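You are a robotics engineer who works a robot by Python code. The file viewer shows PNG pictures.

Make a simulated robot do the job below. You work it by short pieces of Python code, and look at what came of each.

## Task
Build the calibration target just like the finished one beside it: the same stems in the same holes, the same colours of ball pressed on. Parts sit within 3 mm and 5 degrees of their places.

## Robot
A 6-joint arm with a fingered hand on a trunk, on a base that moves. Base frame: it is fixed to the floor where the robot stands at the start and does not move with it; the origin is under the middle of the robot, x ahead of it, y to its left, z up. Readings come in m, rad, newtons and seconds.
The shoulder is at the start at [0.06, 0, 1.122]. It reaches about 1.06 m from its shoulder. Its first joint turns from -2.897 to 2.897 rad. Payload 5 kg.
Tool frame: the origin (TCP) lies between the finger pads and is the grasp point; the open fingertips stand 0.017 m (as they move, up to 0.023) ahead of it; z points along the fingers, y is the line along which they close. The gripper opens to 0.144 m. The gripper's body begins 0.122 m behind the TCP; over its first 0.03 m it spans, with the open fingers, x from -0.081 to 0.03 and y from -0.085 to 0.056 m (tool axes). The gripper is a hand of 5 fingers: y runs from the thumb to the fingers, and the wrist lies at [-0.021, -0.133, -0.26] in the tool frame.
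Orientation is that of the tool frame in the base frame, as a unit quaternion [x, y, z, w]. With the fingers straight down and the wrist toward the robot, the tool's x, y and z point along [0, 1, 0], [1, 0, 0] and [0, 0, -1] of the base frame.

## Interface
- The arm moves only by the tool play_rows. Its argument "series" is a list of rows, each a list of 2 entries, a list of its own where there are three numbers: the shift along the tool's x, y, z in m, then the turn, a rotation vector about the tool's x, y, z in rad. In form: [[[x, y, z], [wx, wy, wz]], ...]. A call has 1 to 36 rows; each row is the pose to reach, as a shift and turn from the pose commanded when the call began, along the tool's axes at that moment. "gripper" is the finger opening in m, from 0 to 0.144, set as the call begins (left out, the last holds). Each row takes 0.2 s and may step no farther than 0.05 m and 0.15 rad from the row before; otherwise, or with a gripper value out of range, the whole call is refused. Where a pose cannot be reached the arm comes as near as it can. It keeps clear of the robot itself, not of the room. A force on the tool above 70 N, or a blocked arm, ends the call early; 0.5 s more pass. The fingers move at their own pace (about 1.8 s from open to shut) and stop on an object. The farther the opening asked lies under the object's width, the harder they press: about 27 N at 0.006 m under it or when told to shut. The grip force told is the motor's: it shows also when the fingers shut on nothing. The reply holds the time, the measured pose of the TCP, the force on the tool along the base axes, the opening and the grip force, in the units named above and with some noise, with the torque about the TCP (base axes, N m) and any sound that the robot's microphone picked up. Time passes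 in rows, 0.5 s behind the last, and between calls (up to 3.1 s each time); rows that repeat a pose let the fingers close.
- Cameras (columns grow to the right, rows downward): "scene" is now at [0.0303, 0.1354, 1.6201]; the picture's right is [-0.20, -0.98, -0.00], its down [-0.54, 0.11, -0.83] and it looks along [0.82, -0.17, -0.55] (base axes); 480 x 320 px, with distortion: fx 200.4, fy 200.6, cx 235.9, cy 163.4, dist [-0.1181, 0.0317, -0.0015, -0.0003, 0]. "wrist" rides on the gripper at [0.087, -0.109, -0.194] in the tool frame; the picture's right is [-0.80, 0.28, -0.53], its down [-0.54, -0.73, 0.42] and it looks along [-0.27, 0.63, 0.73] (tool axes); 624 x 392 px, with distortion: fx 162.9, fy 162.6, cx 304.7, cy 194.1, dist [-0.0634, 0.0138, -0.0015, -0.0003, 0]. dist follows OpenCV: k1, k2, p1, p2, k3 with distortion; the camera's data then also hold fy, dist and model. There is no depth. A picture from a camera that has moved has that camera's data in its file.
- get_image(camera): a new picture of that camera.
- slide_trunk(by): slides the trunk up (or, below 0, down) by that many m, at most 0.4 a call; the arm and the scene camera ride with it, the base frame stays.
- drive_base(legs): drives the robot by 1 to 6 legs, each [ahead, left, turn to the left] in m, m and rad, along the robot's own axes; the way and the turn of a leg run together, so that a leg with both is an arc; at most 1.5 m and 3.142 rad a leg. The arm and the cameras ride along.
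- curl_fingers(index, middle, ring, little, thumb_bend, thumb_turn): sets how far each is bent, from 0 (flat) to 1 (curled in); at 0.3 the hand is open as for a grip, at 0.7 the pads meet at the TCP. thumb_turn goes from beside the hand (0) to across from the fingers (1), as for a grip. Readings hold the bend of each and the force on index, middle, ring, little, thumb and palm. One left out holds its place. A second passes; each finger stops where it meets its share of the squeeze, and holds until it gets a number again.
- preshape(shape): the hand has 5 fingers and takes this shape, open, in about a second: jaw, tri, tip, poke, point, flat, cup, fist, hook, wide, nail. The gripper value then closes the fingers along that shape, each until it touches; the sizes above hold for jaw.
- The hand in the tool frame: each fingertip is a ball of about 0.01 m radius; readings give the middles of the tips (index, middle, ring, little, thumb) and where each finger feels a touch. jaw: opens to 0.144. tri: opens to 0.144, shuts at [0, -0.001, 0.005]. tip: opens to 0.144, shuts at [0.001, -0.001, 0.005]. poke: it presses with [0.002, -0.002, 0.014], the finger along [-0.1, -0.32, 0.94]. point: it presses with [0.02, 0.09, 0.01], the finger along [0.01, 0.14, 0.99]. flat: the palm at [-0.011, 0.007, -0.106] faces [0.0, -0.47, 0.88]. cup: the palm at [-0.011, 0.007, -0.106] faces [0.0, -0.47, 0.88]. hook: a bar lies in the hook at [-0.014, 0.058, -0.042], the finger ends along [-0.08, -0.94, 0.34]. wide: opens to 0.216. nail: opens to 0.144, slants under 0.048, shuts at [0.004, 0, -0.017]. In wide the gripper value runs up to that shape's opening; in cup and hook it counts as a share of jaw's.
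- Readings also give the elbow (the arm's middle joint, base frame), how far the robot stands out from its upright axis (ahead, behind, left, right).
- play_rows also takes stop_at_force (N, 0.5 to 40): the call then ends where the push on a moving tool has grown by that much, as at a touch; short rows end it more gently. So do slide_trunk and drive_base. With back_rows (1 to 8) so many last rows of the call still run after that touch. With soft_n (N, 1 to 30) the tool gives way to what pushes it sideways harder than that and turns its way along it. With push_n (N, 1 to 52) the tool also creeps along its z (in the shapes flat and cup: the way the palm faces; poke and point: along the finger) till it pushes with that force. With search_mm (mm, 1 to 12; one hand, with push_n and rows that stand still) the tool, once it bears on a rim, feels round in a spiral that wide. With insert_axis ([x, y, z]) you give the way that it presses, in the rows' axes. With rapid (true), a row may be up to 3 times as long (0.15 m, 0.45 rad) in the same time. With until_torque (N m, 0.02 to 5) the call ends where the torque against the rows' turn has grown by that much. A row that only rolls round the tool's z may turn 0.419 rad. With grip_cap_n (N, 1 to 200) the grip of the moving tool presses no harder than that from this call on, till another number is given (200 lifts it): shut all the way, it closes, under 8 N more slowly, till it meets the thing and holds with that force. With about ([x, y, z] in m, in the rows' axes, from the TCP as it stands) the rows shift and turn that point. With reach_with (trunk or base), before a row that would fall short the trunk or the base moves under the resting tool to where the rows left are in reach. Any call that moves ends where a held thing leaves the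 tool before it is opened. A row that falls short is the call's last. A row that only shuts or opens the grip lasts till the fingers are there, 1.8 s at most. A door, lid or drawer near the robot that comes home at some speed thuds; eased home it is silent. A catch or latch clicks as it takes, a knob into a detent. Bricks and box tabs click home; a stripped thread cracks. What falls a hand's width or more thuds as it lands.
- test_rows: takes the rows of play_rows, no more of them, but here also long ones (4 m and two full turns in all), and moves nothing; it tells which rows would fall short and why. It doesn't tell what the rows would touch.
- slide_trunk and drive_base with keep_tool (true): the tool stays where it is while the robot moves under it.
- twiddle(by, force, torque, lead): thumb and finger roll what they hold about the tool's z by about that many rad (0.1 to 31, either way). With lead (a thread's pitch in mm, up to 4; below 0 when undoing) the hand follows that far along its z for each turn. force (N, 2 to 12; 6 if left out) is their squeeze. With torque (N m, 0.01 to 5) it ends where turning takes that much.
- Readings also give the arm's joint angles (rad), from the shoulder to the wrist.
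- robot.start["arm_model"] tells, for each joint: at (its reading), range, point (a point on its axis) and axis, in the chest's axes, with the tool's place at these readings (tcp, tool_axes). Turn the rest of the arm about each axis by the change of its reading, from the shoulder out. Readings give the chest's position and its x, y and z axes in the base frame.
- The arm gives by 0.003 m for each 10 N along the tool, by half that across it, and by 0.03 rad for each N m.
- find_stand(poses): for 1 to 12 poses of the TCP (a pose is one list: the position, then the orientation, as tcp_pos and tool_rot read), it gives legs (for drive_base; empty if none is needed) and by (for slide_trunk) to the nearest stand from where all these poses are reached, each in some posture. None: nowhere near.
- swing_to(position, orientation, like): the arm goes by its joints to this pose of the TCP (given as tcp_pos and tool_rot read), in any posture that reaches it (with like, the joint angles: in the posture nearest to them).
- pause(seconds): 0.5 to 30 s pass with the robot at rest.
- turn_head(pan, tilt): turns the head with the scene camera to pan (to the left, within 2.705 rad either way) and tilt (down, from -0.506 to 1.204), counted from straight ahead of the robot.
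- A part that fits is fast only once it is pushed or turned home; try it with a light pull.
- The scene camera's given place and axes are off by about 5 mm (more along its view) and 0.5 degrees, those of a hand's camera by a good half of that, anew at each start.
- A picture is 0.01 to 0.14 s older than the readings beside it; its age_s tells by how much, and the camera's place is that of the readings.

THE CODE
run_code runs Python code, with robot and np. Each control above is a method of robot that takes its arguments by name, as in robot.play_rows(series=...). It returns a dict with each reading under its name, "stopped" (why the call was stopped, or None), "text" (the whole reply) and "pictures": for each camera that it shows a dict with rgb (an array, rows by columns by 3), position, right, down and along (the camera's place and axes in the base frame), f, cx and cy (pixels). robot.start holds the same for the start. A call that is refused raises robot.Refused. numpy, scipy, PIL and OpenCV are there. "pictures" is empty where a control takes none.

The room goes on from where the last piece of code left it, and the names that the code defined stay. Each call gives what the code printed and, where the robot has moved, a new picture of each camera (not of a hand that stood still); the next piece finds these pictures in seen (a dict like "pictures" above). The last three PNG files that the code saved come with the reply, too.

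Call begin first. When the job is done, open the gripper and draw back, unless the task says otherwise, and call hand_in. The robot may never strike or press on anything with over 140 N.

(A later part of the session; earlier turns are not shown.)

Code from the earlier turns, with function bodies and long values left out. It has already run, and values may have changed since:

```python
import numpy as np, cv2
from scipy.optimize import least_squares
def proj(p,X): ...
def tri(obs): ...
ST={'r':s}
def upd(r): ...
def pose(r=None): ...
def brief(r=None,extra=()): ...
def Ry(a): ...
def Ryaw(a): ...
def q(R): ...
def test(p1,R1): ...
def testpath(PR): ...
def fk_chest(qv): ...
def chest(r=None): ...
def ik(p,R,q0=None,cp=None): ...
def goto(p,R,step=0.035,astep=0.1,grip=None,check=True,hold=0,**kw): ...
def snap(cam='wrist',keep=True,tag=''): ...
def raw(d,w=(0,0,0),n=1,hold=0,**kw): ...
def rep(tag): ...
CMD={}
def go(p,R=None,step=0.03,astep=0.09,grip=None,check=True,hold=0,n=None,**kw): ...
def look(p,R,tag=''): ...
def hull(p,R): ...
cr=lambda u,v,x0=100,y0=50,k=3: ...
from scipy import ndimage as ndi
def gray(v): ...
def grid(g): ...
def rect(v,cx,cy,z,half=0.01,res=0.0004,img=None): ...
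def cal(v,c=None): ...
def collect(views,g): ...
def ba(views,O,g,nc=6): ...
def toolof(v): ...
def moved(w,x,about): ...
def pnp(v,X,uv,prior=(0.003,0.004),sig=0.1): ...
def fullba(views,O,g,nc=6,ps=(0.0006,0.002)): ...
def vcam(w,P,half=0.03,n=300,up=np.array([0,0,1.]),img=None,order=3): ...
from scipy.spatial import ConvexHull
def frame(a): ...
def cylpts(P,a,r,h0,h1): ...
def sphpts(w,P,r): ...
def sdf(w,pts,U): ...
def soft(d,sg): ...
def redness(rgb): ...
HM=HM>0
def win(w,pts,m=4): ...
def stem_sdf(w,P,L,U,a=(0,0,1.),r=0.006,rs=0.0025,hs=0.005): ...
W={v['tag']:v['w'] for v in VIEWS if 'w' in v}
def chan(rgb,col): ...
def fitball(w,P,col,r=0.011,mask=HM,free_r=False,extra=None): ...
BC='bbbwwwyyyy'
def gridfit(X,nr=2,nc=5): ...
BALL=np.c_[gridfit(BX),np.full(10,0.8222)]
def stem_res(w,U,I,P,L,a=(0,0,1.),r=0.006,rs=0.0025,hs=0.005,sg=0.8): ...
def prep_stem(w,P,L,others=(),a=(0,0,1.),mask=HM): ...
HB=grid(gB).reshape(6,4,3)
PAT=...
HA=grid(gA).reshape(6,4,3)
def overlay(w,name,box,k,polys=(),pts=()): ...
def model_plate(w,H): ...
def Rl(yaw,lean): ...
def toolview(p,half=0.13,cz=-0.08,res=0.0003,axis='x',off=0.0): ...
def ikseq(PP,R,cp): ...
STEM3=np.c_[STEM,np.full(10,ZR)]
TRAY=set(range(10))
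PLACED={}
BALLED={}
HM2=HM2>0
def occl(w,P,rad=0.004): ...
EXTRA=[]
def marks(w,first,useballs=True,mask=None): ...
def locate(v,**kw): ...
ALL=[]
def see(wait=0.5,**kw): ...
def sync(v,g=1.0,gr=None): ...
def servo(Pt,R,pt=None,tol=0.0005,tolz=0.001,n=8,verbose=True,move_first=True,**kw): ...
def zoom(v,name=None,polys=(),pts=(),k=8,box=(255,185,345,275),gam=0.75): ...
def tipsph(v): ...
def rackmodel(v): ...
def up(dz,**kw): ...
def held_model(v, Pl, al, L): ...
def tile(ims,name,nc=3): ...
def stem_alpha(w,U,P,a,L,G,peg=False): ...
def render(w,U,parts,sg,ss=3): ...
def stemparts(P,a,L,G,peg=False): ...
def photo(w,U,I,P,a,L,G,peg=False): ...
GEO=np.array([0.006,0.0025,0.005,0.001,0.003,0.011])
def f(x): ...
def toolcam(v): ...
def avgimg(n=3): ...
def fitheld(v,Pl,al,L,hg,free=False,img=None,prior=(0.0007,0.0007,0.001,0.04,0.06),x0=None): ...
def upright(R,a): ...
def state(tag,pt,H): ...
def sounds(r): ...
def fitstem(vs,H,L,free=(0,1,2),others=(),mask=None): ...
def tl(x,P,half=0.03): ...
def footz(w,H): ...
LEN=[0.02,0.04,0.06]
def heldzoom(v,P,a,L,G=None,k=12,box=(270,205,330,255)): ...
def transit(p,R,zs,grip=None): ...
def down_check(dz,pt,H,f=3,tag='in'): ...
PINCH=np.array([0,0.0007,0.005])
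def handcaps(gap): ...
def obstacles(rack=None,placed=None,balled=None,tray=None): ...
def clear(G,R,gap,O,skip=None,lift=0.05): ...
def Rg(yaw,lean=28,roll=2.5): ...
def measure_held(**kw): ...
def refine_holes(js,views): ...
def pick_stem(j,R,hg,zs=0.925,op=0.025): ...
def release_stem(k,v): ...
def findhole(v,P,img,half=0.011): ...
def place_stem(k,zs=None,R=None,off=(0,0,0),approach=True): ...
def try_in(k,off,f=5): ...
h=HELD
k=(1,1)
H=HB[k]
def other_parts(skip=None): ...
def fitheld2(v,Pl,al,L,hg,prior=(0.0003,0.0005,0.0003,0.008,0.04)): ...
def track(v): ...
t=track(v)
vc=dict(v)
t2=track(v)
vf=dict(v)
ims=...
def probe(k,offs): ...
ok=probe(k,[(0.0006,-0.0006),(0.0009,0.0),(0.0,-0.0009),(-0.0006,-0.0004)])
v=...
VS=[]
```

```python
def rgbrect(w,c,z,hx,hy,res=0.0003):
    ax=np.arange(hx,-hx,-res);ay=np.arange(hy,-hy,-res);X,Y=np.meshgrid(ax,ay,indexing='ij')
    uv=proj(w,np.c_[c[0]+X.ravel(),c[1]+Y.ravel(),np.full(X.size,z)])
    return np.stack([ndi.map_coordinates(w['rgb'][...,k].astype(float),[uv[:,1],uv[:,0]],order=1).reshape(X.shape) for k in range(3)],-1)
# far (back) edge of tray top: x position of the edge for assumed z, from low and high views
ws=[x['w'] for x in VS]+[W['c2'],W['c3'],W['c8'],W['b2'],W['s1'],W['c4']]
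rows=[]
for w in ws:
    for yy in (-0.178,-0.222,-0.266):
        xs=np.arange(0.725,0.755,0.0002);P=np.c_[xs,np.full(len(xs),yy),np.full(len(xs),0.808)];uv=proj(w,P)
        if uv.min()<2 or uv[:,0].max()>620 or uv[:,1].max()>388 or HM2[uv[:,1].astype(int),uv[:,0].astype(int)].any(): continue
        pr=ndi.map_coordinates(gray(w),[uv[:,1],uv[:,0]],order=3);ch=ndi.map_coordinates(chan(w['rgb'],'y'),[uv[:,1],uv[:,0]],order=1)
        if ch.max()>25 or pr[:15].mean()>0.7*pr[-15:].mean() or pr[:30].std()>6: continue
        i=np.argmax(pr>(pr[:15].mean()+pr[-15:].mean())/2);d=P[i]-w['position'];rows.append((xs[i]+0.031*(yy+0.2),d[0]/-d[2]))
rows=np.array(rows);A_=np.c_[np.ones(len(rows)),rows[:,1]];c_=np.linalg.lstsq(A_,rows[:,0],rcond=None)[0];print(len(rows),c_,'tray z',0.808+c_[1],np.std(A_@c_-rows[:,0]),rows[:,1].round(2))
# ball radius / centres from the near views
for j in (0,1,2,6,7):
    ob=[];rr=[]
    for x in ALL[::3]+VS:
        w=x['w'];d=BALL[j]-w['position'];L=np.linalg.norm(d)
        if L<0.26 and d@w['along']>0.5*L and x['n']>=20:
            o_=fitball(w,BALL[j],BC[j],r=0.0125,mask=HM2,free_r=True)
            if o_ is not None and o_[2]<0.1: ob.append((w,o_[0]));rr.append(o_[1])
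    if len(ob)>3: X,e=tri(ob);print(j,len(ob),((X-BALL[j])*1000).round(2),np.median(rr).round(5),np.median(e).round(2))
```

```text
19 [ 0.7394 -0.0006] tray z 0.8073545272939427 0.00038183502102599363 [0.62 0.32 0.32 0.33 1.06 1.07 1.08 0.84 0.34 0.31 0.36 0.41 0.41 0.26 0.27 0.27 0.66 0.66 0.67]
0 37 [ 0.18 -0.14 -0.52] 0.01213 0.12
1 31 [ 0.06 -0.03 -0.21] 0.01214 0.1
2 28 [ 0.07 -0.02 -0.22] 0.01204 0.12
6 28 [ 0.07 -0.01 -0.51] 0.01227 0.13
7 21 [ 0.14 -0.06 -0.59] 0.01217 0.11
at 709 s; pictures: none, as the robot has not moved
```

```python
BALL[:,2]=0.8218;ZT=0.8073
def occl(w,P,rad=0.004):
    uv=proj(w,P);px=rad/np.linalg.norm(P-w['position'])*163+2
    items=[(HB[k_],l,k_ in BALLED) for k_,l in PLACED.items()]+[(HA[k_],LEN[l],True) for k_,(l,c_) in PAT.items()]
    for H_,l,b in items:
        if np.linalg.norm(H_-P)>0.17 or (H_-w['position'])@w['along']<0.06: continue
        if sdf(w,cylpts(H_,(0,0,1),0.006,0,l+0.005),uv)[0]<px: return True
        if b and sdf(w,sphpts(w,H_+[0,0,l+0.016],0.0125),uv)[0]<px: return True
    return False
EXTRA[:]=[STEM3[j]+[0.0002,-0.00015,0] for j in range(10)]+[HA[k_] for k_ in [(3,1),(2,1),(1,0),(2,2),(3,3)]]
BSEQ=[(0,(2,3)),(1,(5,0)),(6,(4,1)),(5,(0,0)),(7,(0,3)),(8,(2,0)),(3,(3,2)),(2,(1,1)),(4,(4,3)),(9,(5,2))]
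tray=set(range(10));balled={}
for j,k in BSEQ:
    assert BC[j]==PAT[k][1]
    O_=obstacles(set(),PLACED,balled,tray)
    print('pick',j,[(yaw,clear(BALL[j],Rg(yaw,20,0),0.034,O_,('T',j))[0][:2],ik(BALL[j],Rg(yaw,20,0))[0][5:].round(1).tolist()) for yaw in (45,55)])
    tray.discard(j);O_=obstacles(set(),PLACED,balled,tray);G=HB[k]+[0,0,PLACED[k]+0.016]
    for lean in (20,5): print('    place',k,lean,[(yaw,clear(G,Rg(yaw,lean,0),0.034,O_,('B',k))[0][1]) for yaw in (50,70,80,90,100)])
    balled[k]=1
```

```text
pick 0 [(45, (('T', 1), 10.0), [0.3, -1.2]), (55, (('T', 1), 4.9), [0.4, -1.8])]
    place (2, 3) 20 [(50, 0.0), (70, 4.2), (80, 9.5), (90, 11.2), (100, 7.9)]
    place (2, 3) 5 [(50, 0.7), (70, 7.4), (80, 12.6), (90, 9.7), (100, 10.0)]
pick 1 [(45, (('T', 2), 10.0), [0.3, -1.5]), (55, (('T', 2), 4.9), [0.5, -2.0])]
    place (5, 0) 20 [(50, 14.0), (70, 17.7), (80, 20.7), (90, 24.4), (100, 28.4)]
    place (5, 0) 5 [(50, 14.0), (70, 17.8), (80, 20.9), (90, 24.6), (100, 28.6)]
pick 6 [(45, (('T', 5), 5.5), [0.3, -1.5]), (55, (('T', 5), 0.1), [0.5, -1.9])]
    place (4, 1) 20 [(50, -4.3), (70, -0.2), (80, 4.7), (90, 10.4), (100, 15.7)]
    place (4, 1) 5 [(50, -3.7), (70, 2.5), (80, 7.7), (90, 13.1), (100, 13.6)]
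pick 5 [(45, (('B', (5, 2)), -2.0), [0.3, -1.2]), (55, (('B', (5, 2)), -5.3), [0.4, -1.8])]
    place (0, 0) 20 [(50, 22.4), (70, 26.6), (80, 22.0), (90, 18.7), (100, 15.7)]
    place (0, 0) 5 [(50, 22.5), (70, 24.2), (80, 20.4), (90, 18.3), (100, 13.6)]
pick 7 [(45, (('T', 2), 9.1), [0.4, -1.8]), (55, (('T', 8), 4.9), [0.6, -2.1])]
    place (0, 3) 20 [(50, 2.8), (70, 2.4), (80, 6.6), (90, 12.1), (100, 17.7)]
    place (0, 3) 5 [(50, 11.0), (70, 4.3), (80, 5.3), (90, 8.9), (100, 14.1)]
pick 8 [(45, (('T', 3), 9.1), [0.5, -1.9]), (55, (('T', 9), 4.9), [0.7, -2.2])]
    place (2, 0) 20 [(50, 4.6), (70, 13.0), (80, 16.8), (90, 20.9), (100, 25.3)]
    place (2, 0) 5 [(50, 4.0), (70, 11.8), (80, 16.7), (90, 21.1), (100, 25.5)]
pick 3 [(45, (('T', 2), 5.5), [0.5, -2.0]), (55, (('T', 2), 0.1), [0.7, -2.2])]
    place (3, 2) 20 [(50, 7.7), (70, 11.6), (80, 15.1), (90, 18.7), (100, 15.7)]
    place (3, 2) 5 [(50, 7.8), (70, 11.8), (80, 15.3), (90, 18.3), (100, 14.6)]
pick 2 [(45, (('T', 4), 49.1), [0.4, -1.8]), (55, (('T', 4), 44.3), [0.6, -2.1])]
    place (1, 1) 20 [(50, 7.7), (70, 11.6), (80, 15.1), (90, 19.2), (100, 23.7)]
    place (1, 1) 5 [(50, 7.8), (70, 11.8), (80, 15.3), (90, 19.5), (100, 23.9)]
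pick 4 [(45, (('T', 9), 13.6), [0.6, -2.1]), (55, (('T', 9), 18.0), [0.8, -2.4])]
    place (4, 3) 20 [(50, 11.5), (70, 15.7), (80, 19.6), (90, 19.6), (100, 15.8)]
    place (4, 3) 5 [(50, 11.8), (70, 16.5), (80, 20.1), (90, 20.1), (100, 16.4)]
pick 9 [(45, ('wall', 145.9), [0.6, -2.1]), (55, ('wall', 144.9), [0.8, -2.3])]
    place (5, 2) 20 [(50, -0.3), (70, 7.0), (80, 10.8), (90, 14.9), (100, 19.3)]
    place (5, 2) 5 [(50, -0.8), (70, 6.4), (80, 10.8), (90, 15.1), (100, 19.6)]
at 709 s; pictures: none, as the robot has not moved
```

```python
go(np.r_[CMD['p'][:2],0.97]);go([0.72,-0.22,0.97],Rg(60,15,0))
r=upd(robot.drive_base(legs=[[0,0.10,0]]));brief(extra=['robot x, y, heading','chest position']);CMD['p'],CMD['R']=pose()
BSEQ=[(0,(2,3)),(1,(5,0)),(6,(4,1)),(5,(0,0)),(7,(0,3)),(8,(2,0)),(3,(3,2)),(2,(1,1)),(4,(4,3)),(9,(5,2))]
tray=set(range(10));balled={};PLAN={}
q0=np.array([0.2,0.2,0,2.0,0.6,0.9,-2.2])
def best(G,O_,skip,yaws,lean):
    out=[]
    for yaw in yaws:
        R=Rg(yaw,lean,0);qq,e=ik(G-R@PINCH,R,q0)
        if e<1e-3 and qq[5]>0.33 and qq[6]>-2.9 and qq[3]<2.5: out.append((min(clear(G,R,0.034,O_,skip)[0][1],25),yaw,qq[5:].round(2).tolist()))
    return sorted(out,key=lambda x:-x[0])[:2]
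for j,k in BSEQ:
    a_=best(BALL[j],obstacles(set(),PLACED,balled,tray),('T',j),range(20,101,10),18);tray.discard(j)
    b_=best(HB[k]+[0,0,PLACED[k]+0.016],obstacles(set(),PLACED,balled,tray),('B',k),range(70,111,5),18);balled[k]=1
    print(j,k,a_,b_)
```

```text
{'t': 712.8, 'stopped': None, 'tcp_pos': [0.7196, -0.1213, 0.9706], 'tool_rot': [0.257, 0.958, -0.033, 0.126], 'contact_force': [-0.3, 0.2, -0.2], 'ft_torque': [0.01, 0.0, -0.01], 'finger_gap': 0.0301, 'gripper_force': 0.1, 'finger forces': [0.1, 0.0, 0.1, 0.0, 0.1, 0.0], 'robot x, y, heading': [0.1248, -0.1718, -0.004], 'chest position': [0.1282, -0.1723, 0.9324]}
0 (2, 3) [(11.6, 40, [0.43, -1.61]), (7.4, 50, [0.6, -1.97])] [(12.8, 85, [0.96, -2.22]), (10.9, 90, [1.05, -2.31])]
1 (5, 0) [(11.1, 40, [0.51, -1.82]), (7.7, 30, [0.36, -1.37])] [(25, 95, [1.27, -2.67]), (25, 100, [1.34, -2.76])]
6 (4, 1) [(13.5, 30, [0.35, -1.32]), (8.8, 40, [0.5, -1.77])] [(15.7, 100, [1.29, -2.67]), (13.9, 95, [1.21, -2.58])]
5 (0, 0) [(15.8, 100, [1.4, -2.87]), (13.1, 90, [1.25, -2.72])] [(25, 70, [0.53, -1.55]), (23.9, 75, [0.6, -1.73])]
7 (0, 3) [(7.4, 50, [0.75, -2.17]), (6.7, 40, [0.57, -1.92])] [(23.0, 110, [1.34, -2.52]), (20.2, 105, [1.25, -2.42])]
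8 (2, 0) [(7.4, 50, [0.82, -2.25]), (6.7, 40, [0.65, -2.03])] [(25, 100, [1.19, -2.49]), (25, 105, [1.27, -2.58])]
3 (3, 2) [(20.0, 20, [0.36, -1.37]), (14.5, 30, [0.51, -1.82])] [(18.7, 90, [1.12, -2.37]), (17.4, 95, [1.2, -2.47])]
2 (1, 1) [(25, 30, [0.43, -1.63]), (25, 40, [0.6, -1.98])] [(25, 105, [1.27, -2.48]), (25, 110, [1.35, -2.57])]
4 (4, 3) [(25, 80, [1.4, -2.89]), (24.8, 70, [1.25, -2.74])] [(21.8, 85, [1.15, -2.31]), (19.8, 80, [1.07, -2.21])]
9 (5, 2) [(25, 20, [0.4, -1.49]), (25, 30, [0.56, -1.86])] [(23.8, 110, [1.61, -2.85]), (21.6, 105, [1.53, -2.77])]
at 713 s; pictures: scene, wrist
```

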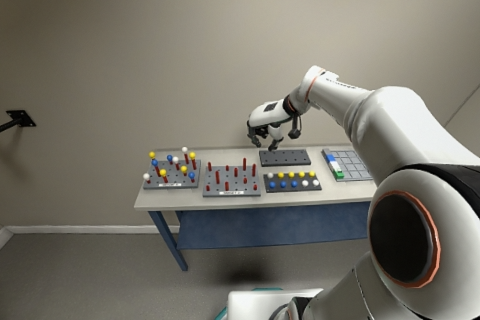

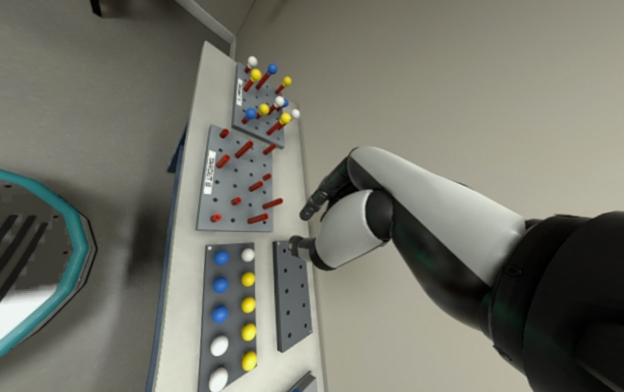

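```python
PINCH=np.array([0.0005,0.0,0.0053])
HM2=HM.copy().astype(np.uint8);cv2.circle(HM2,(300,228),20,1,-1);cv2.fillPoly(HM2,[np.array([(283,235),(284,262),(330,280),(330,235)],np.int32)],1);HM2=HM2>0
def ballparts(w,C,a=(0,0,1.)):
    a=np.array(a,float);return [sphpts(w,C,0.0122),cylpts(C,a,0.0061,-0.0148,-0.008)]
def at_ball(j,R,dz=0.001,zs=0.935):
    C=BALL[j];hov=C+[0,0,0.038]
    transit(hov-R@PINCH,R,zs,grip=0.034)
    v=servo(hov,R,tol=0.001,tolz=0.003,step=0.015,stop_at_force=4)
    v=servo(C+[0,0,0.006],R,stop_at_force=3,step=0.008,tol=0.0008,tolz=0.002)
    v=servo(C+[0,0,dz],R,stop_at_force=3,step=0.003,tol=0.0006,tolz=0.0007,n=10)
    print(' at ball',((v['P']+v['R']@PINCH-C)*1000).round(1),ST['r']['mean force'],ST['r']['finger forces'],ST['r']['finger_gap'])
    return v
RB=Rg(42,18,0)
v=at_ball(0,RB)
zoom(v,'a.png',ballparts(v['w'],BALL[0])+tipsph(v),box=(260,195,340,265),k=12);
```

```text
servo 0 [ 0.9 -0.6  0.9] [ 0. -1.  3.] n 20 e 0.93 sd [0.1  0.09 0.16] corr [-0.7  1.   0.4]
 servo 1 [ 0.1 -0.1 -0.5] [ 0. -2.  3.] n 19 e 0.89 sd [0.1  0.1  0.15] corr [ 0.4 -1.1  0.6]
 servo 0 [-2.2 -0.4  0.2] [-0.  1. -5.] n 20 e 0.71 sd [0.09 0.08 0.12] corr [0.7 1.3 1.8]
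 servo 1 [-0.2 -0.3 -0.4] [-1.  0.  3.] n 20 e 0.78 sd [0.08 0.08 0.12] corr [-0.3  1.1  0.7]
 servo 0 [0.7 0.2 0.7] [-1.  1.  4.] n 21 e 0.79 sd [0.08 0.07 0.11] corr [-0.1 -0.2  1.1]
 servo 3 [-0.5 -0.   0.2] [-1.  0. -5.] n 19 e 0.63 sd [0.09 0.08 0.12] corr [-0.6  1.2  0.3]
 at ball [-0.5 -0.   1.2] [-0.41, 0.09, -0.12] [0.0, 0.0, 0.0, 0.1, 0.0, 0.1] 0.0348
at 727 s; pictures: scene, wrist, a.png
```

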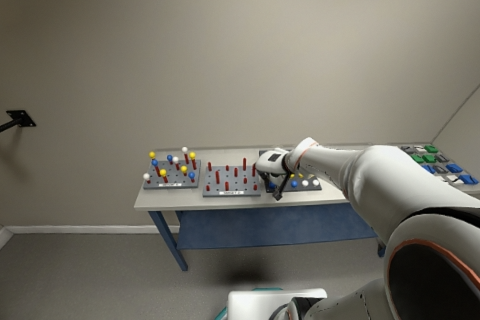

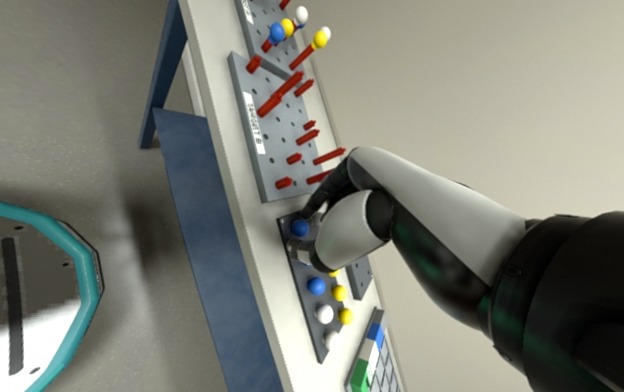

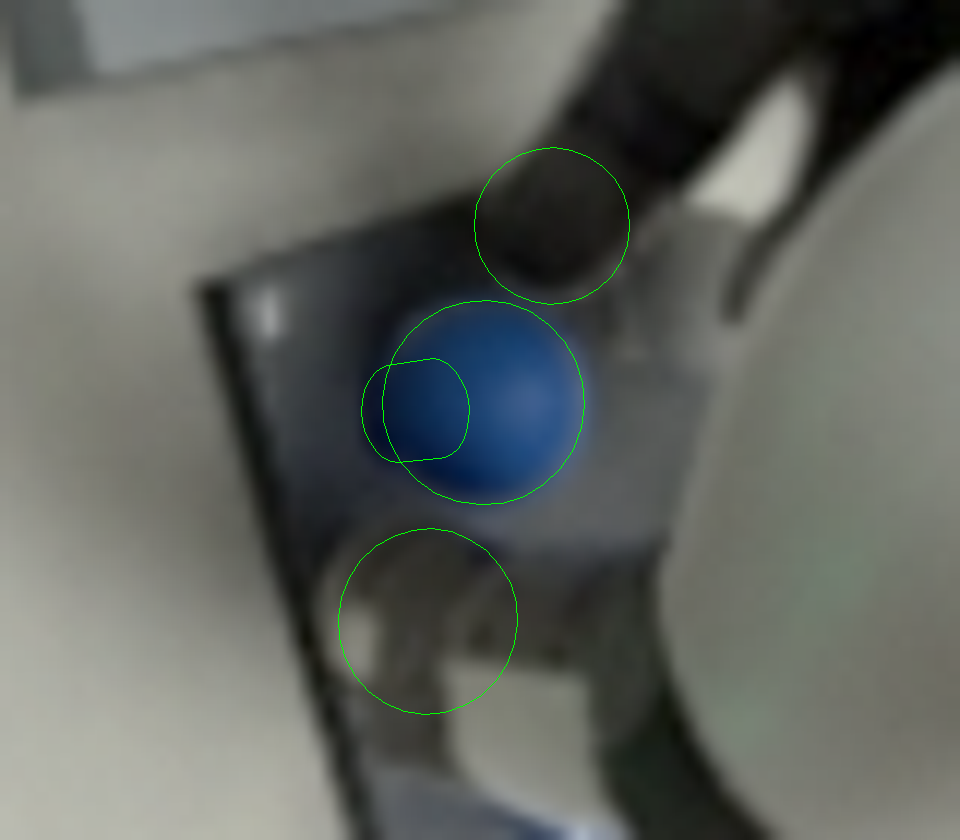

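```python
vpre=v
r=raw([0,0,0],hold=5,gripper=0.0,grip_cap_n=5);print(r['finger_gap'],r['finger forces'],r.get('touch'),r['mean force']);v1=see()
r=raw([0,0,0],hold=4,gripper=0.0,grip_cap_n=18);print(r['finger_gap'],r['finger forces'],r.get('touch'),r['mean force']);vg=see()
Cl=vg['R'].T@(BALL[0]-vg['P']);al=vg['R'].T@[0,0,1]
r=up(0.004,step=0.002,stop_at_force=8);print(r['contact_force']);v2=see()
r=up(0.035,step=0.006,stop_at_force=8);TRAY.discard(0);v3=see();print(ST['r']['finger_gap'],ST['r']['finger forces'],ST['r'].get('touch'))
def ballzoom(v,Cl,al,box=(275,205,325,255),k=12,draw=True):
    u=dict(v);u['w']=toolcam(v);return zoom(u,None,ballparts(u['w'],Cl,al) if draw else [],box=box,k=k,gam=0.6)
tile([ballzoom(x,Cl,al,k=10,box=(268,203,322,253)) for x in (vpre,v1,vg,v2,v3)]+[ballzoom(v3,Cl,al,k=10,box=(268,203,322,253),draw=False)],'a.png',3)
```

```text
0.0215 [4.2, 0.1, 0.1, 0.0, 4.3, 0.0] [[0.0023, 0.0122, 0.0061], None, None, None, [-0.0007, -0.0125, 0.0062]] [-0.12, -0.05, 0.19]
0.0208 [15.6, 0.1, 0.0, 0.0, 15.3, 0.0] [[0.0006, 0.0117, 0.0053], None, None, None, [0.0006, -0.0134, 0.0066]] [0.27, 0.02, 0.52]
[0.0, 0.2, 0.3]
0.0208 [15.5, 0.0, 0.0, 0.0, 15.0, 0.1] [[0.0007, 0.0119, 0.0053], None, None, None, [0.0008, -0.0131, 0.0052]]
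at 735 s; pictures: scene, wrist, a.png
```

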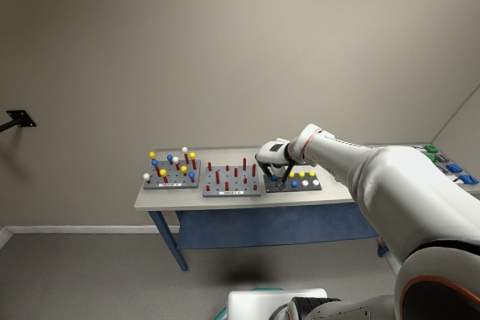

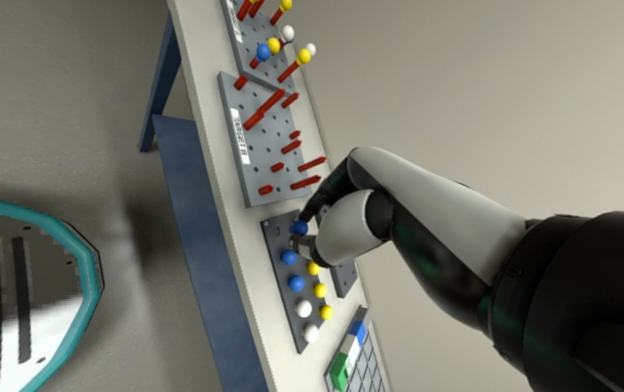

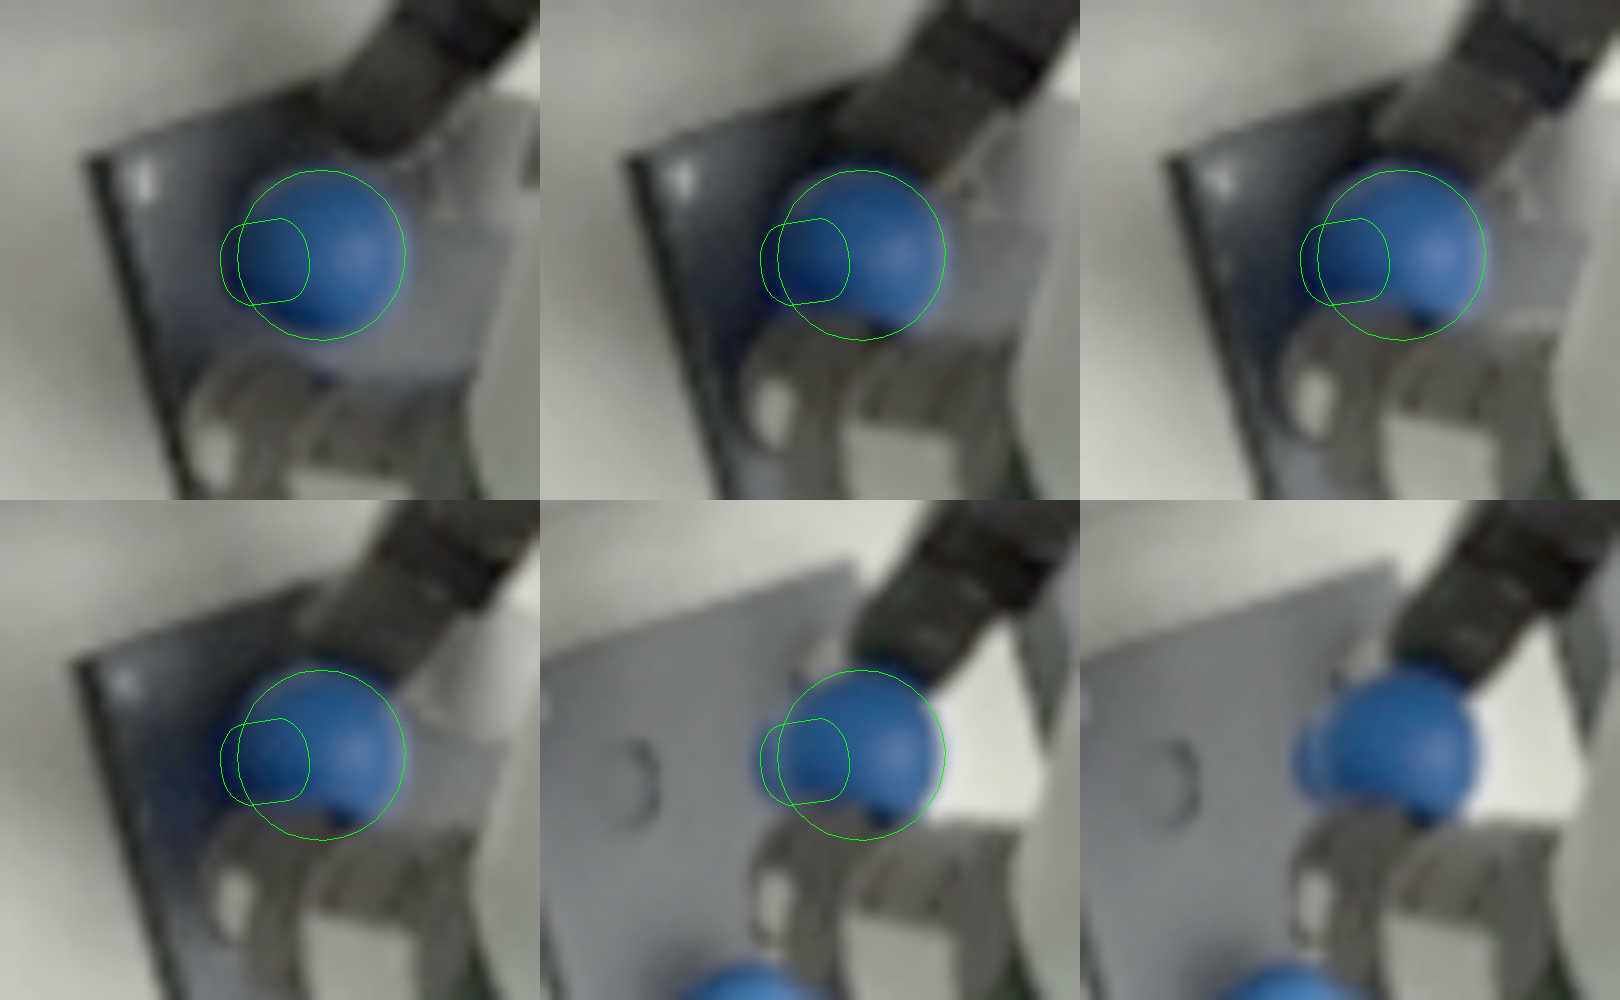

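```python
BG=[0.0122,0.0061,0.016]
def ballparts(w,C,a=(0,0,1.)):
    a=np.array(a,float);return [sphpts(w,C,BG[0]),cylpts(C,a,BG[1],-BG[2],-0.008)]
THB=np.array([(289.6,240),(291,235.5),(295,233.3),(299,233.3),(305,235.5),(316,235),(316,255),(290,255)]);TBE=ConvexHull(THB).equations
def fitheldball(v,Cl,al,col,img=None,prior=(0.0004,0.0007,0.0005,0.04,0.05),verbose=True):
    wt=toolcam(v);ey=np.array([0,1.,0]);ex=np.cross(ey,al);ex/=np.linalg.norm(ex);ey=np.cross(al,ex)
    def st(x):
        a=al+ex*x[3]+ey*x[4];return Cl+ex*x[0]+ey*x[1]+al*x[2],a/np.linalg.norm(a)
    parts=ballparts(wt,Cl,al);U=win(wt,np.vstack(parts),5);U=U[np.min([sdf(wt,p,U) for p in parts],axis=0)<3.5]
    U=U[(U@TBE[:,:2].T+TBE[:,2]).max(1)>2.0]
    I=chan(v['rgb'] if img is None else img,col)[U[:,1],U[:,0]]
    def f(x):
        C,a=st(x);m=render(wt,U,ballparts(wt,C,a),1.2 if col!='w' else 0.9);u=(U-proj(wt,C))/8
        A=np.c_[m,m*u[:,0],m*u[:,1],m*(u**2).sum(1),1-m]
        c=np.linalg.lstsq(A,I,rcond=None)[0]
        return np.r_[(A@c-I)/(0.1*abs(c[0]-c[4])),x/np.array(prior)]
    o=least_squares(f,np.zeros(5),x_scale=[1e-3,1e-3,1e-3,.03,.03],max_nfev=12,loss='soft_l1',f_scale=1.5)
    C,a=st(o.x);sd=np.sqrt(np.diag(np.linalg.inv(o.jac.T@o.jac)))
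    if verbose: print('  ball: shift',(o.x[:3]*1000).round(2),'tilt',np.degrees(o.x[3:5]).round(1),'rms',np.sqrt((o.fun[:-5]**2).mean()).round(2),'sd',(sd[:3]*1000).round(2),np.degrees(sd[3:5]).round(1))
    return C,a
C1,a1=fitheldball(v3,Cl,al,'b',img=avgimg(3))
up(0.075,step=0.02)
Rq=Rg(95,18,0);k=(5,0);T_=HB[k]+[0,0,PLACED[k]]
go(np.r_[(T_-Rq@Cl)[:2]+[-0.02,-0.01],CMD['p'][2]],Rq);v=see();C2,a2=fitheldball(v,Cl,al,'b',img=avgimg(3))
tile([ballzoom(v3,C1,a1,k=10,box=(268,203,322,253)),ballzoom(v,C2,a2,k=10,box=(268,203,322,253)),ballzoom(v,C2,a2,k=10,box=(268,203,322,253),draw=False)],'a.png',3)
```

```text
ball: shift [-0.39 -0.11 -0.45] tilt [10.7  4.1] rms 0.6 sd [0.36 0.32 0.39] [3.1 2.4]
  ball: shift [-0.55  1.54  0.42] tilt [7.3 3.2] rms 1.67 sd [0.41 0.39 0.46] [2.7 2.3]
at 740 s; pictures: scene, wrist, a.png
```

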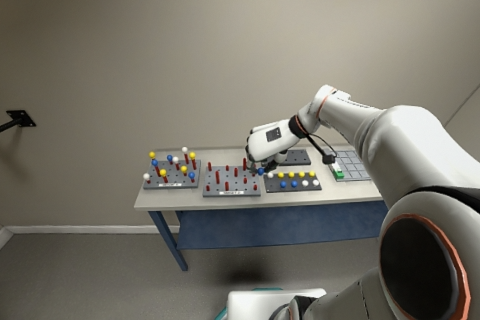

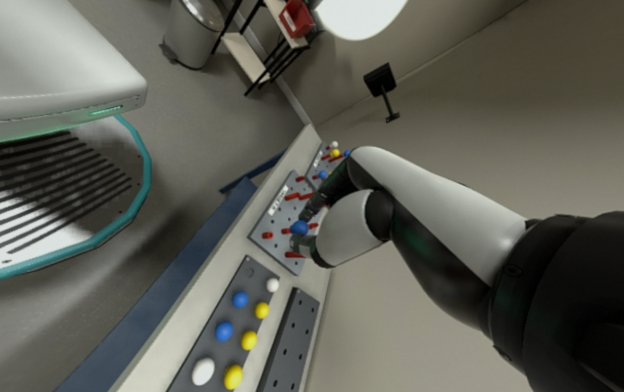

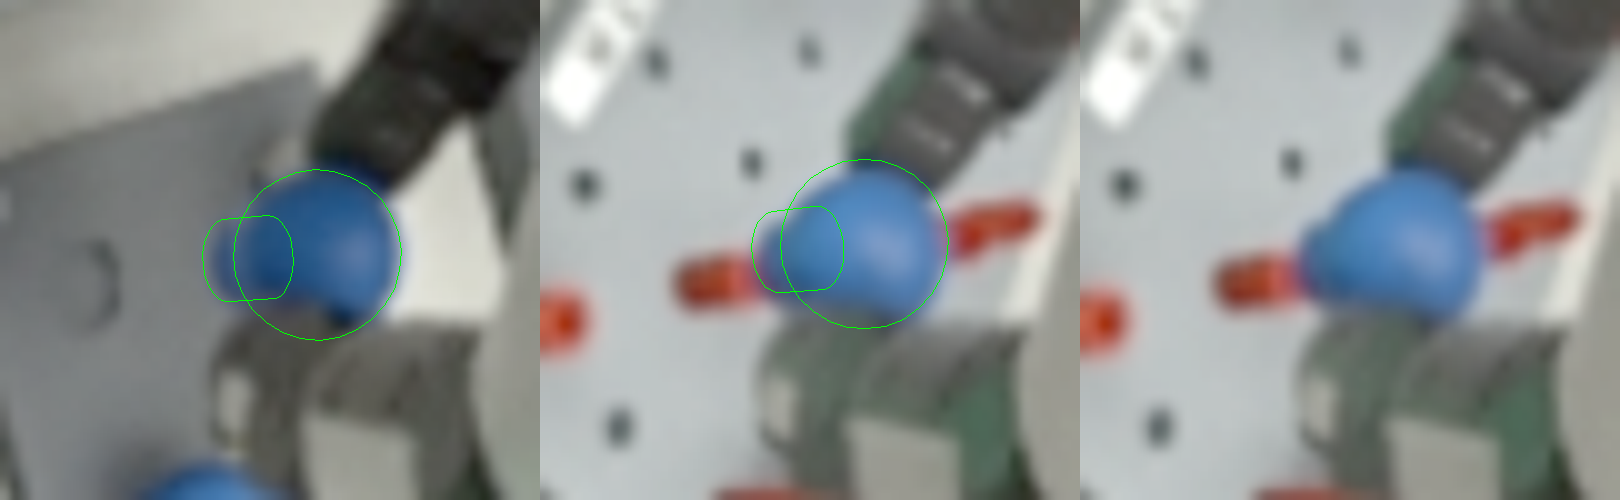

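```python
Rp=upright(Rq,al);sock=Cl-al*0.016
go(np.r_[(T_-Rp@sock)[:2],CMD['p'][2]],Rp)
v=servo(T_+[0,0,0.016],Rp,pt=sock,tol=0.001,tolz=0.002,step=0.015,stop_at_force=4)
v=servo(T_+[0,0,0.0085],Rp,pt=sock,tol=0.0004,tolz=0.0008,n=12,stop_at_force=3)
def bz(v,k_,Cl=None,al=None,box=(262,203,322,253),kk=8):
    P=stemparts(HB[k_],(0,0,1),PLACED[k_],GEO)
    if Cl is not None: P=P+ballparts(v['w'],v['P']+v['R']@Cl,v['R']@al)
    return zoom(v,None,P,box=box,k=kk,gam=0.7)
ims=[bz(v,k,Cl,al),zoom(v,None,box=(262,203,322,253),k=8,gam=0.7)]
for i in range(8):
    v,e,F=down_check(-0.0015,sock,T_,f=5,tag='ball')
    if F[2]>3.5: break
ims+=[bz(v,k,Cl,al),zoom(v,None,box=(262,203,322,253),k=8,gam=0.7)]
tile(ims,'a.png',2)
```

```text
servo 0 [ 0.4 -0.5 -1.8] [ 0. -4. -0.] n 10 e 0.61 sd [0.18 0.18 0.24] corr [-0.9  1.1  0.8]
 servo 0 [ 1.8 -1.2 -0.8] [ 1. -5. -1.] n 11 e 0.62 sd [0.14 0.16 0.18] corr [-0.6 -0.3  0.3]
 servo 1 [-0.1  0.1 -0.5] [-0.  5. -1.] n 10 e 0.59 sd [0.21 0.17 0.27] corr [-0.4 -0.8  0.6]
ball tip-hole [ 0.4 -0.5  7.4] F [-0.33, 0.21, 0.38] ff 15.5 15.0 gap 0.0204
ball tip-hole [0.6 0.  5.6] F [0.06, 0.07, 0.23] ff 15.4 14.9 gap 0.0204
ball tip-hole [0.2 0.4 3.8] F [-0.34, -0.04, -0.21] ff 15.4 14.9 gap 0.0204
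ball tip-hole [-0.3  0.4  2.3] F [-0.02, -0.3, 0.02] ff 15.3 15.0 gap 0.0204
ball tip-hole [-0.9  0.7  0.9] F [-0.12, 0.05, -0.12] ff 15.3 14.9 gap 0.0204
ball tip-hole [-1.2 -0.   0.2] F [0.74, -0.33, 2.05] ff 15.8 16.1 gap 0.0204
ball tip-hole [-1.4  0.1 -0.3] F [0.67, -0.39, 5.06] ff 16.3 17.3 gap 0.0204
at 754 s; pictures: scene, wrist, a.png
```

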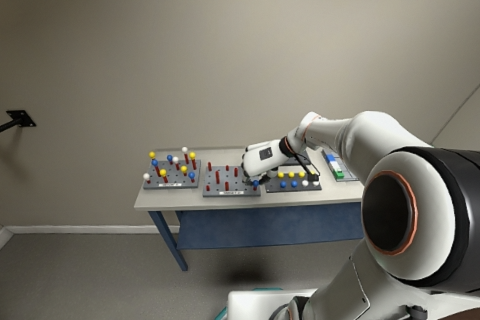

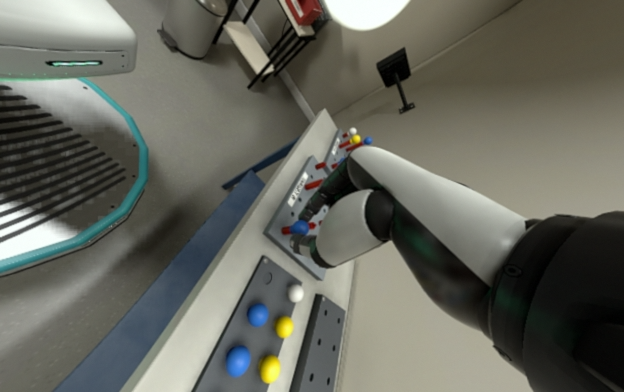

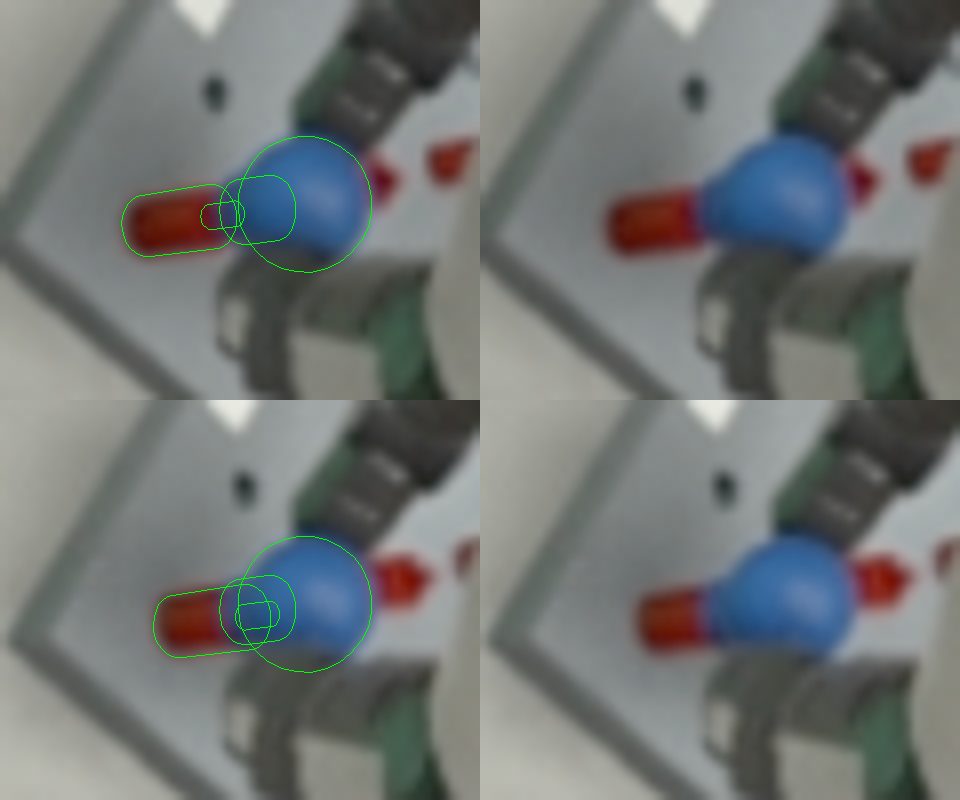

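```python
def press_to(Ft,pt,T,n=12,lat=True):
    for i in range(n):
        F=np.array(ST['r']['mean force'])
        if F[2]>Ft: break
        d=np.r_[np.clip(F[:2]*0.0002,-0.0007,0.0007) if lat else [0,0],-np.clip((Ft+1.5-F[2])*0.0004,0.001,0.002)]
        r=go(CMD['p']+d,check=False,step=0.002,stop_at_force=15);s_=sounds(r)
        if s_: print(s_)
        v=state('press',pt,T);s_=sounds(ST['r'])
        if s_: print(s_)
    return ALL[-1]
def pull_test(pt,T,hmax=0.004,fmax=3.0):
    for i in range(14):
        F=np.array(ST['r']['mean force'])
        r=up(0.0015+max(F[2],0)*0.0003,step=0.002,stop_at_force=25);s_=sounds(r)
        if s_: print(s_)
        v=state('pull',pt,T);e=v['P']+v['R']@pt-T
        if e[2]>hmax or ST['r']['mean force'][2]<-fmax: break
    return v
r=raw([0,0,0],hold=3,gripper=0.0,grip_cap_n=200);v=state('grip',sock,T_)
va=press_to(11,sock,T_)
vb=pull_test(sock,T_)
tile([bz(va,k,Cl,al),zoom(va,None,box=(262,203,322,253),k=8,gam=0.7),bz(vb,k,Cl,al),zoom(vb,None,box=(262,203,322,253),k=8,gam=0.7)],'a.png',2)
```

```text
grip tip-hole [-1.4 -0.1  0. ] F [0.87, -0.64, 5.83] ff 24.3 25.7 gap 0.0195
press tip-hole [-1.3 -0.1 -0. ] F [1.11, -0.47, 5.23] ff 24.2 25.8 gap 0.0195
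press tip-hole [-0.6 -0.2 -0.6] F [0.07, -0.74, 10.14] ff 25.3 27.5 gap 0.0195
press tip-hole [-0.8 -0.4 -0.9] F [0.49, -1.81, 12.01] ff 26.6 29.9 gap 0.0202
pull tip-hole [-1.1 -0.3  0.3] F [0.91, -0.95, 3.01] ff 24.6 26.0 gap 0.0195
pull tip-hole [-0.8 -0.3  1.7] F [1.0, -1.12, -0.61] ff 23.4 25.0 gap 0.0195
pull tip-hole [-0.2  0.5  3.2] F [0.27, -1.85, -0.73] ff 22.3 25.1 gap 0.0197
pull tip-hole [-0.8  0.4  4.7] F [0.0, -2.01, -0.28] ff 22.2 24.9 gap 0.0199
at 764 s; pictures: scene, wrist, a.png
```

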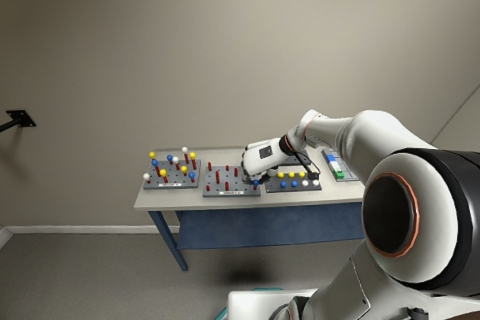

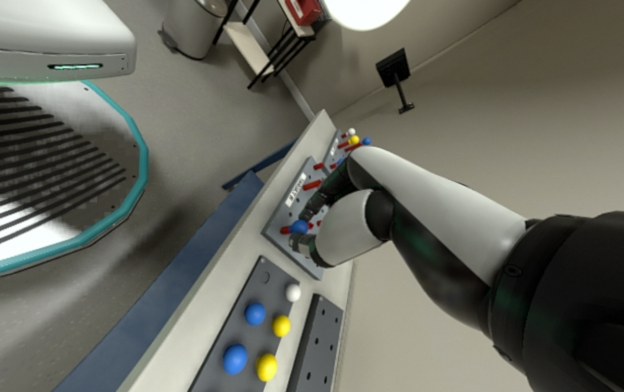

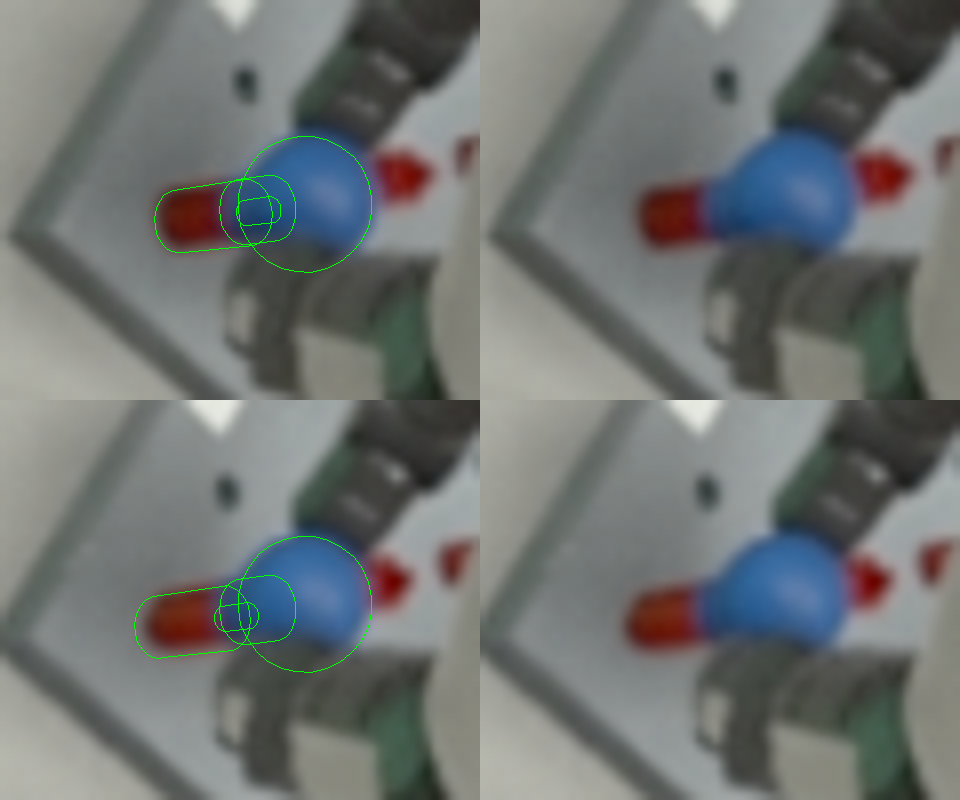

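```python
up(0.0035,step=0.002);vc=state('pull',sock,T_);vc['rgb']=avgimg(4).astype(np.uint8)
bx=(270,215,310,243)
tile([bz(x,k,box=bx,kk=15) for x in (va,vb,vc)]+[zoom(x,None,box=bx,k=15,gam=0.7) for x in (va,vb,vc)],'a.png',3)
```

```text
pull tip-hole [-0.5  0.5  7.8] F [0.05, -1.52, 0.2] ff 23.1 24.7 gap 0.0191
at 765 s; pictures: scene, wrist, a.png
```

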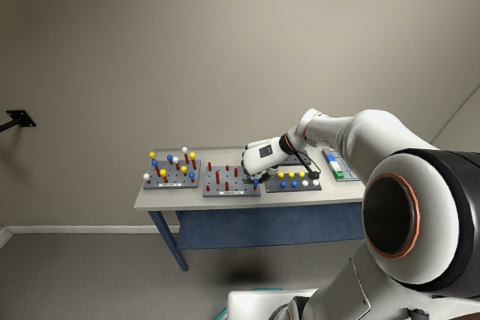

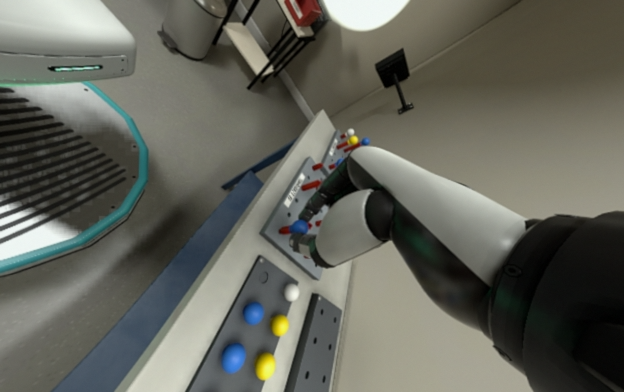

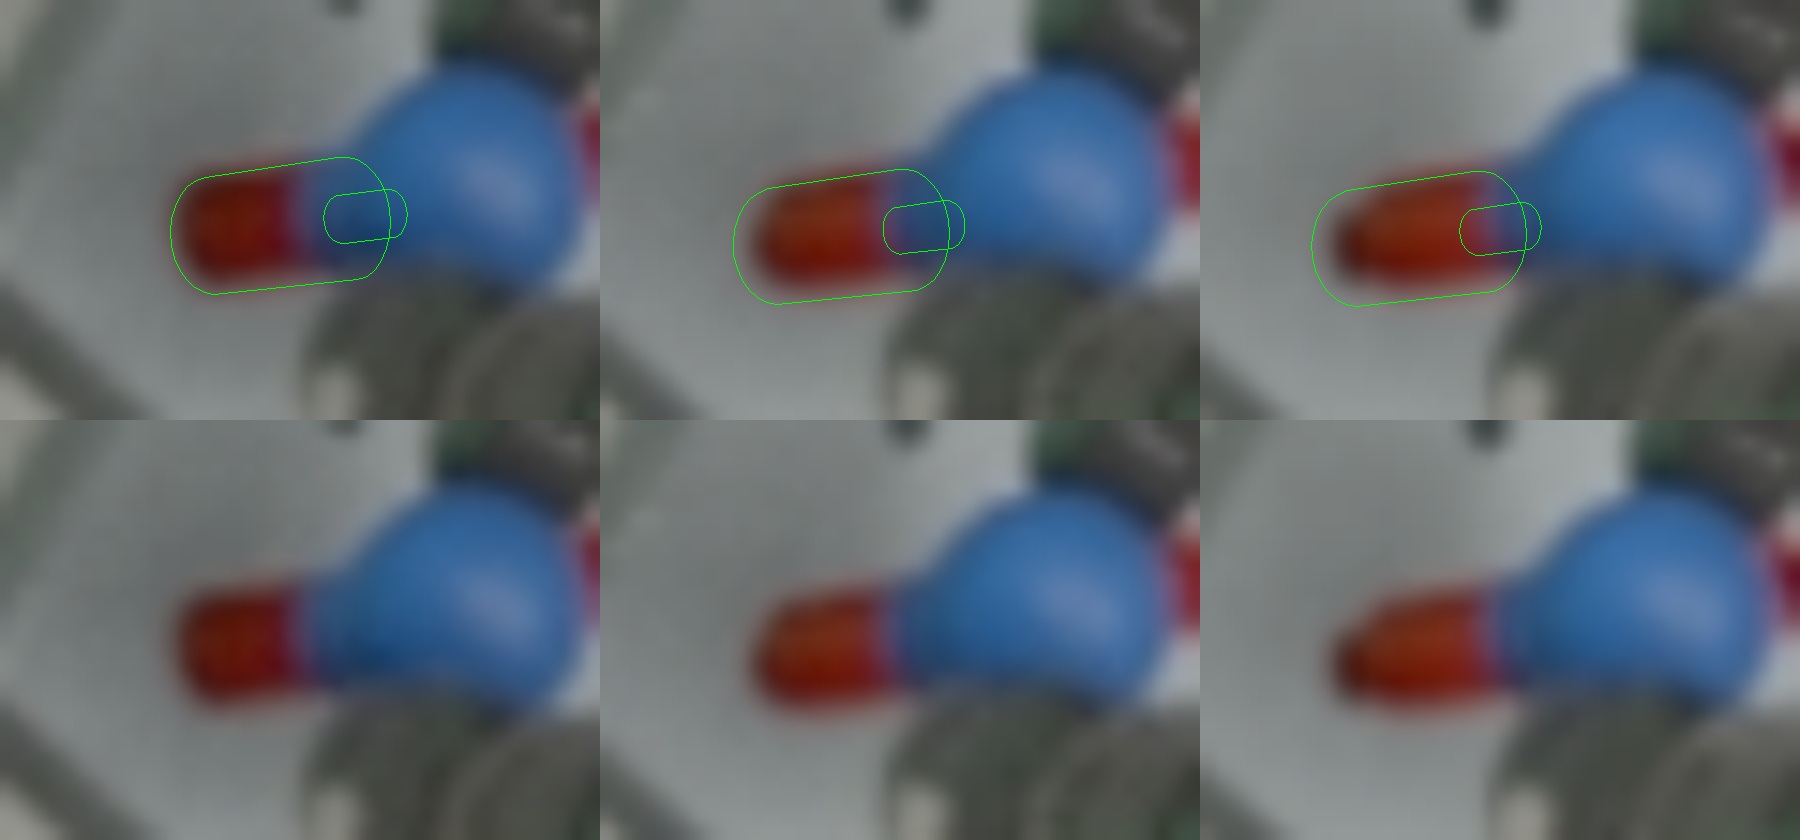

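```python
ims=[]
for d in ([0,-0.001,0],[0,-0.001,0],[0,-0.001,0],[0,0.001,0]):
    go(CMD['p']+d,check=False);x=state('side',sock,T_);ims.append(bz(x,k,box=bx,kk=12))
for i in range(8):
    v,e,F=down_check(-0.002,sock,T_,f=6,tag='down')
    if F[2]>3.5: break
va=press_to(20,sock,T_);ims.append(bz(va,k,box=bx,kk=12))
vb=pull_test(sock,T_,hmax=0.005);ims.append(bz(vb,k,box=bx,kk=12))
tile(ims,'a.png',3)
```

```text
side tip-hole [-0.9 -0.3  8.1] F [0.55, -0.83, -0.05] ff 23.6 24.1 gap 0.0191
side tip-hole [-0.2 -0.8  8.4] F [0.06, -0.42, -0.33] ff 24.3 23.6 gap 0.0191
side tip-hole [-1.  -1.9  7.9] F [-0.34, 0.81, -0.04] ff 24.6 23.3 gap 0.0191
side tip-hole [-1.1 -1.9  8. ] F [0.05, 0.49, -0.16] ff 24.6 23.2 gap 0.0191
down tip-hole [-0.8 -1.9  5.3] F [0.18, 0.8, -0.29] ff 25.2 23.3 gap 0.019
down tip-hole [-0.1 -1.5  3.6] F [-0.5, 0.47, -0.17] ff 24.9 23.5 gap 0.019
down tip-hole [ 0.  -1.7  1.7] F [0.25, 0.24, -0.33] ff 24.9 23.3 gap 0.0191
down tip-hole [-0.4 -1.4  1.1] F [-0.46, 0.19, -0.33] ff 24.5 23.6 gap 0.0191
down tip-hole [-1.  -1.4  0.3] F [0.27, 0.24, 3.35] ff 25.3 24.7 gap 0.0191
down tip-hole [-1.  -1.4 -0.2] F [0.38, -0.24, 7.73] ff 25.8 26.6 gap 0.0191
press tip-hole [-0.3 -1.3 -0.6] F [-0.5, -0.57, 11.91] ff 26.1 28.3 gap 0.0193
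press tip-hole [-0.1 -1.5 -0.8] F [-0.95, -0.16, 13.77] ff 26.6 28.4 gap 0.0193
press tip-hole [-0.6  0.3 -1.8] F [-0.08, 1.53, 17.05] ff 27.5 27.7 gap 0.0204
press tip-hole [-0.5 -0.2 -2.6] F [-1.86, -0.24, 20.1] ff 26.9 28.7 gap 0.0191
pull tip-hole [-0.8 -0.5 -1.4] F [-0.88, 1.01, 5.98] ff 25.7 24.7 gap 0.0183
pull tip-hole [-0.1 -1.4 -0.6] F [-0.98, 1.23, 1.88] ff 25.2 23.0 gap 0.018
pull tip-hole [-0.4 -1.1  1. ] F [-0.48, 0.44, -0.5] ff 24.5 23.1 gap 0.0179
pull tip-hole [-0.1 -1.3  2.5] F [-0.89, 0.73, -0.56] ff 24.7 22.5 gap 0.0179
pull tip-hole [-0.6 -0.9  2.8] F [-0.69, 0.17, -0.86] ff 25.7 24.2 gap 0.0183
pull tip-hole [-0.4 -1.1  5.1] F [-0.39, 0.88, -0.56] ff 25.9 23.7 gap 0.0187
at 789 s; pictures: scene, wrist, a.png
```

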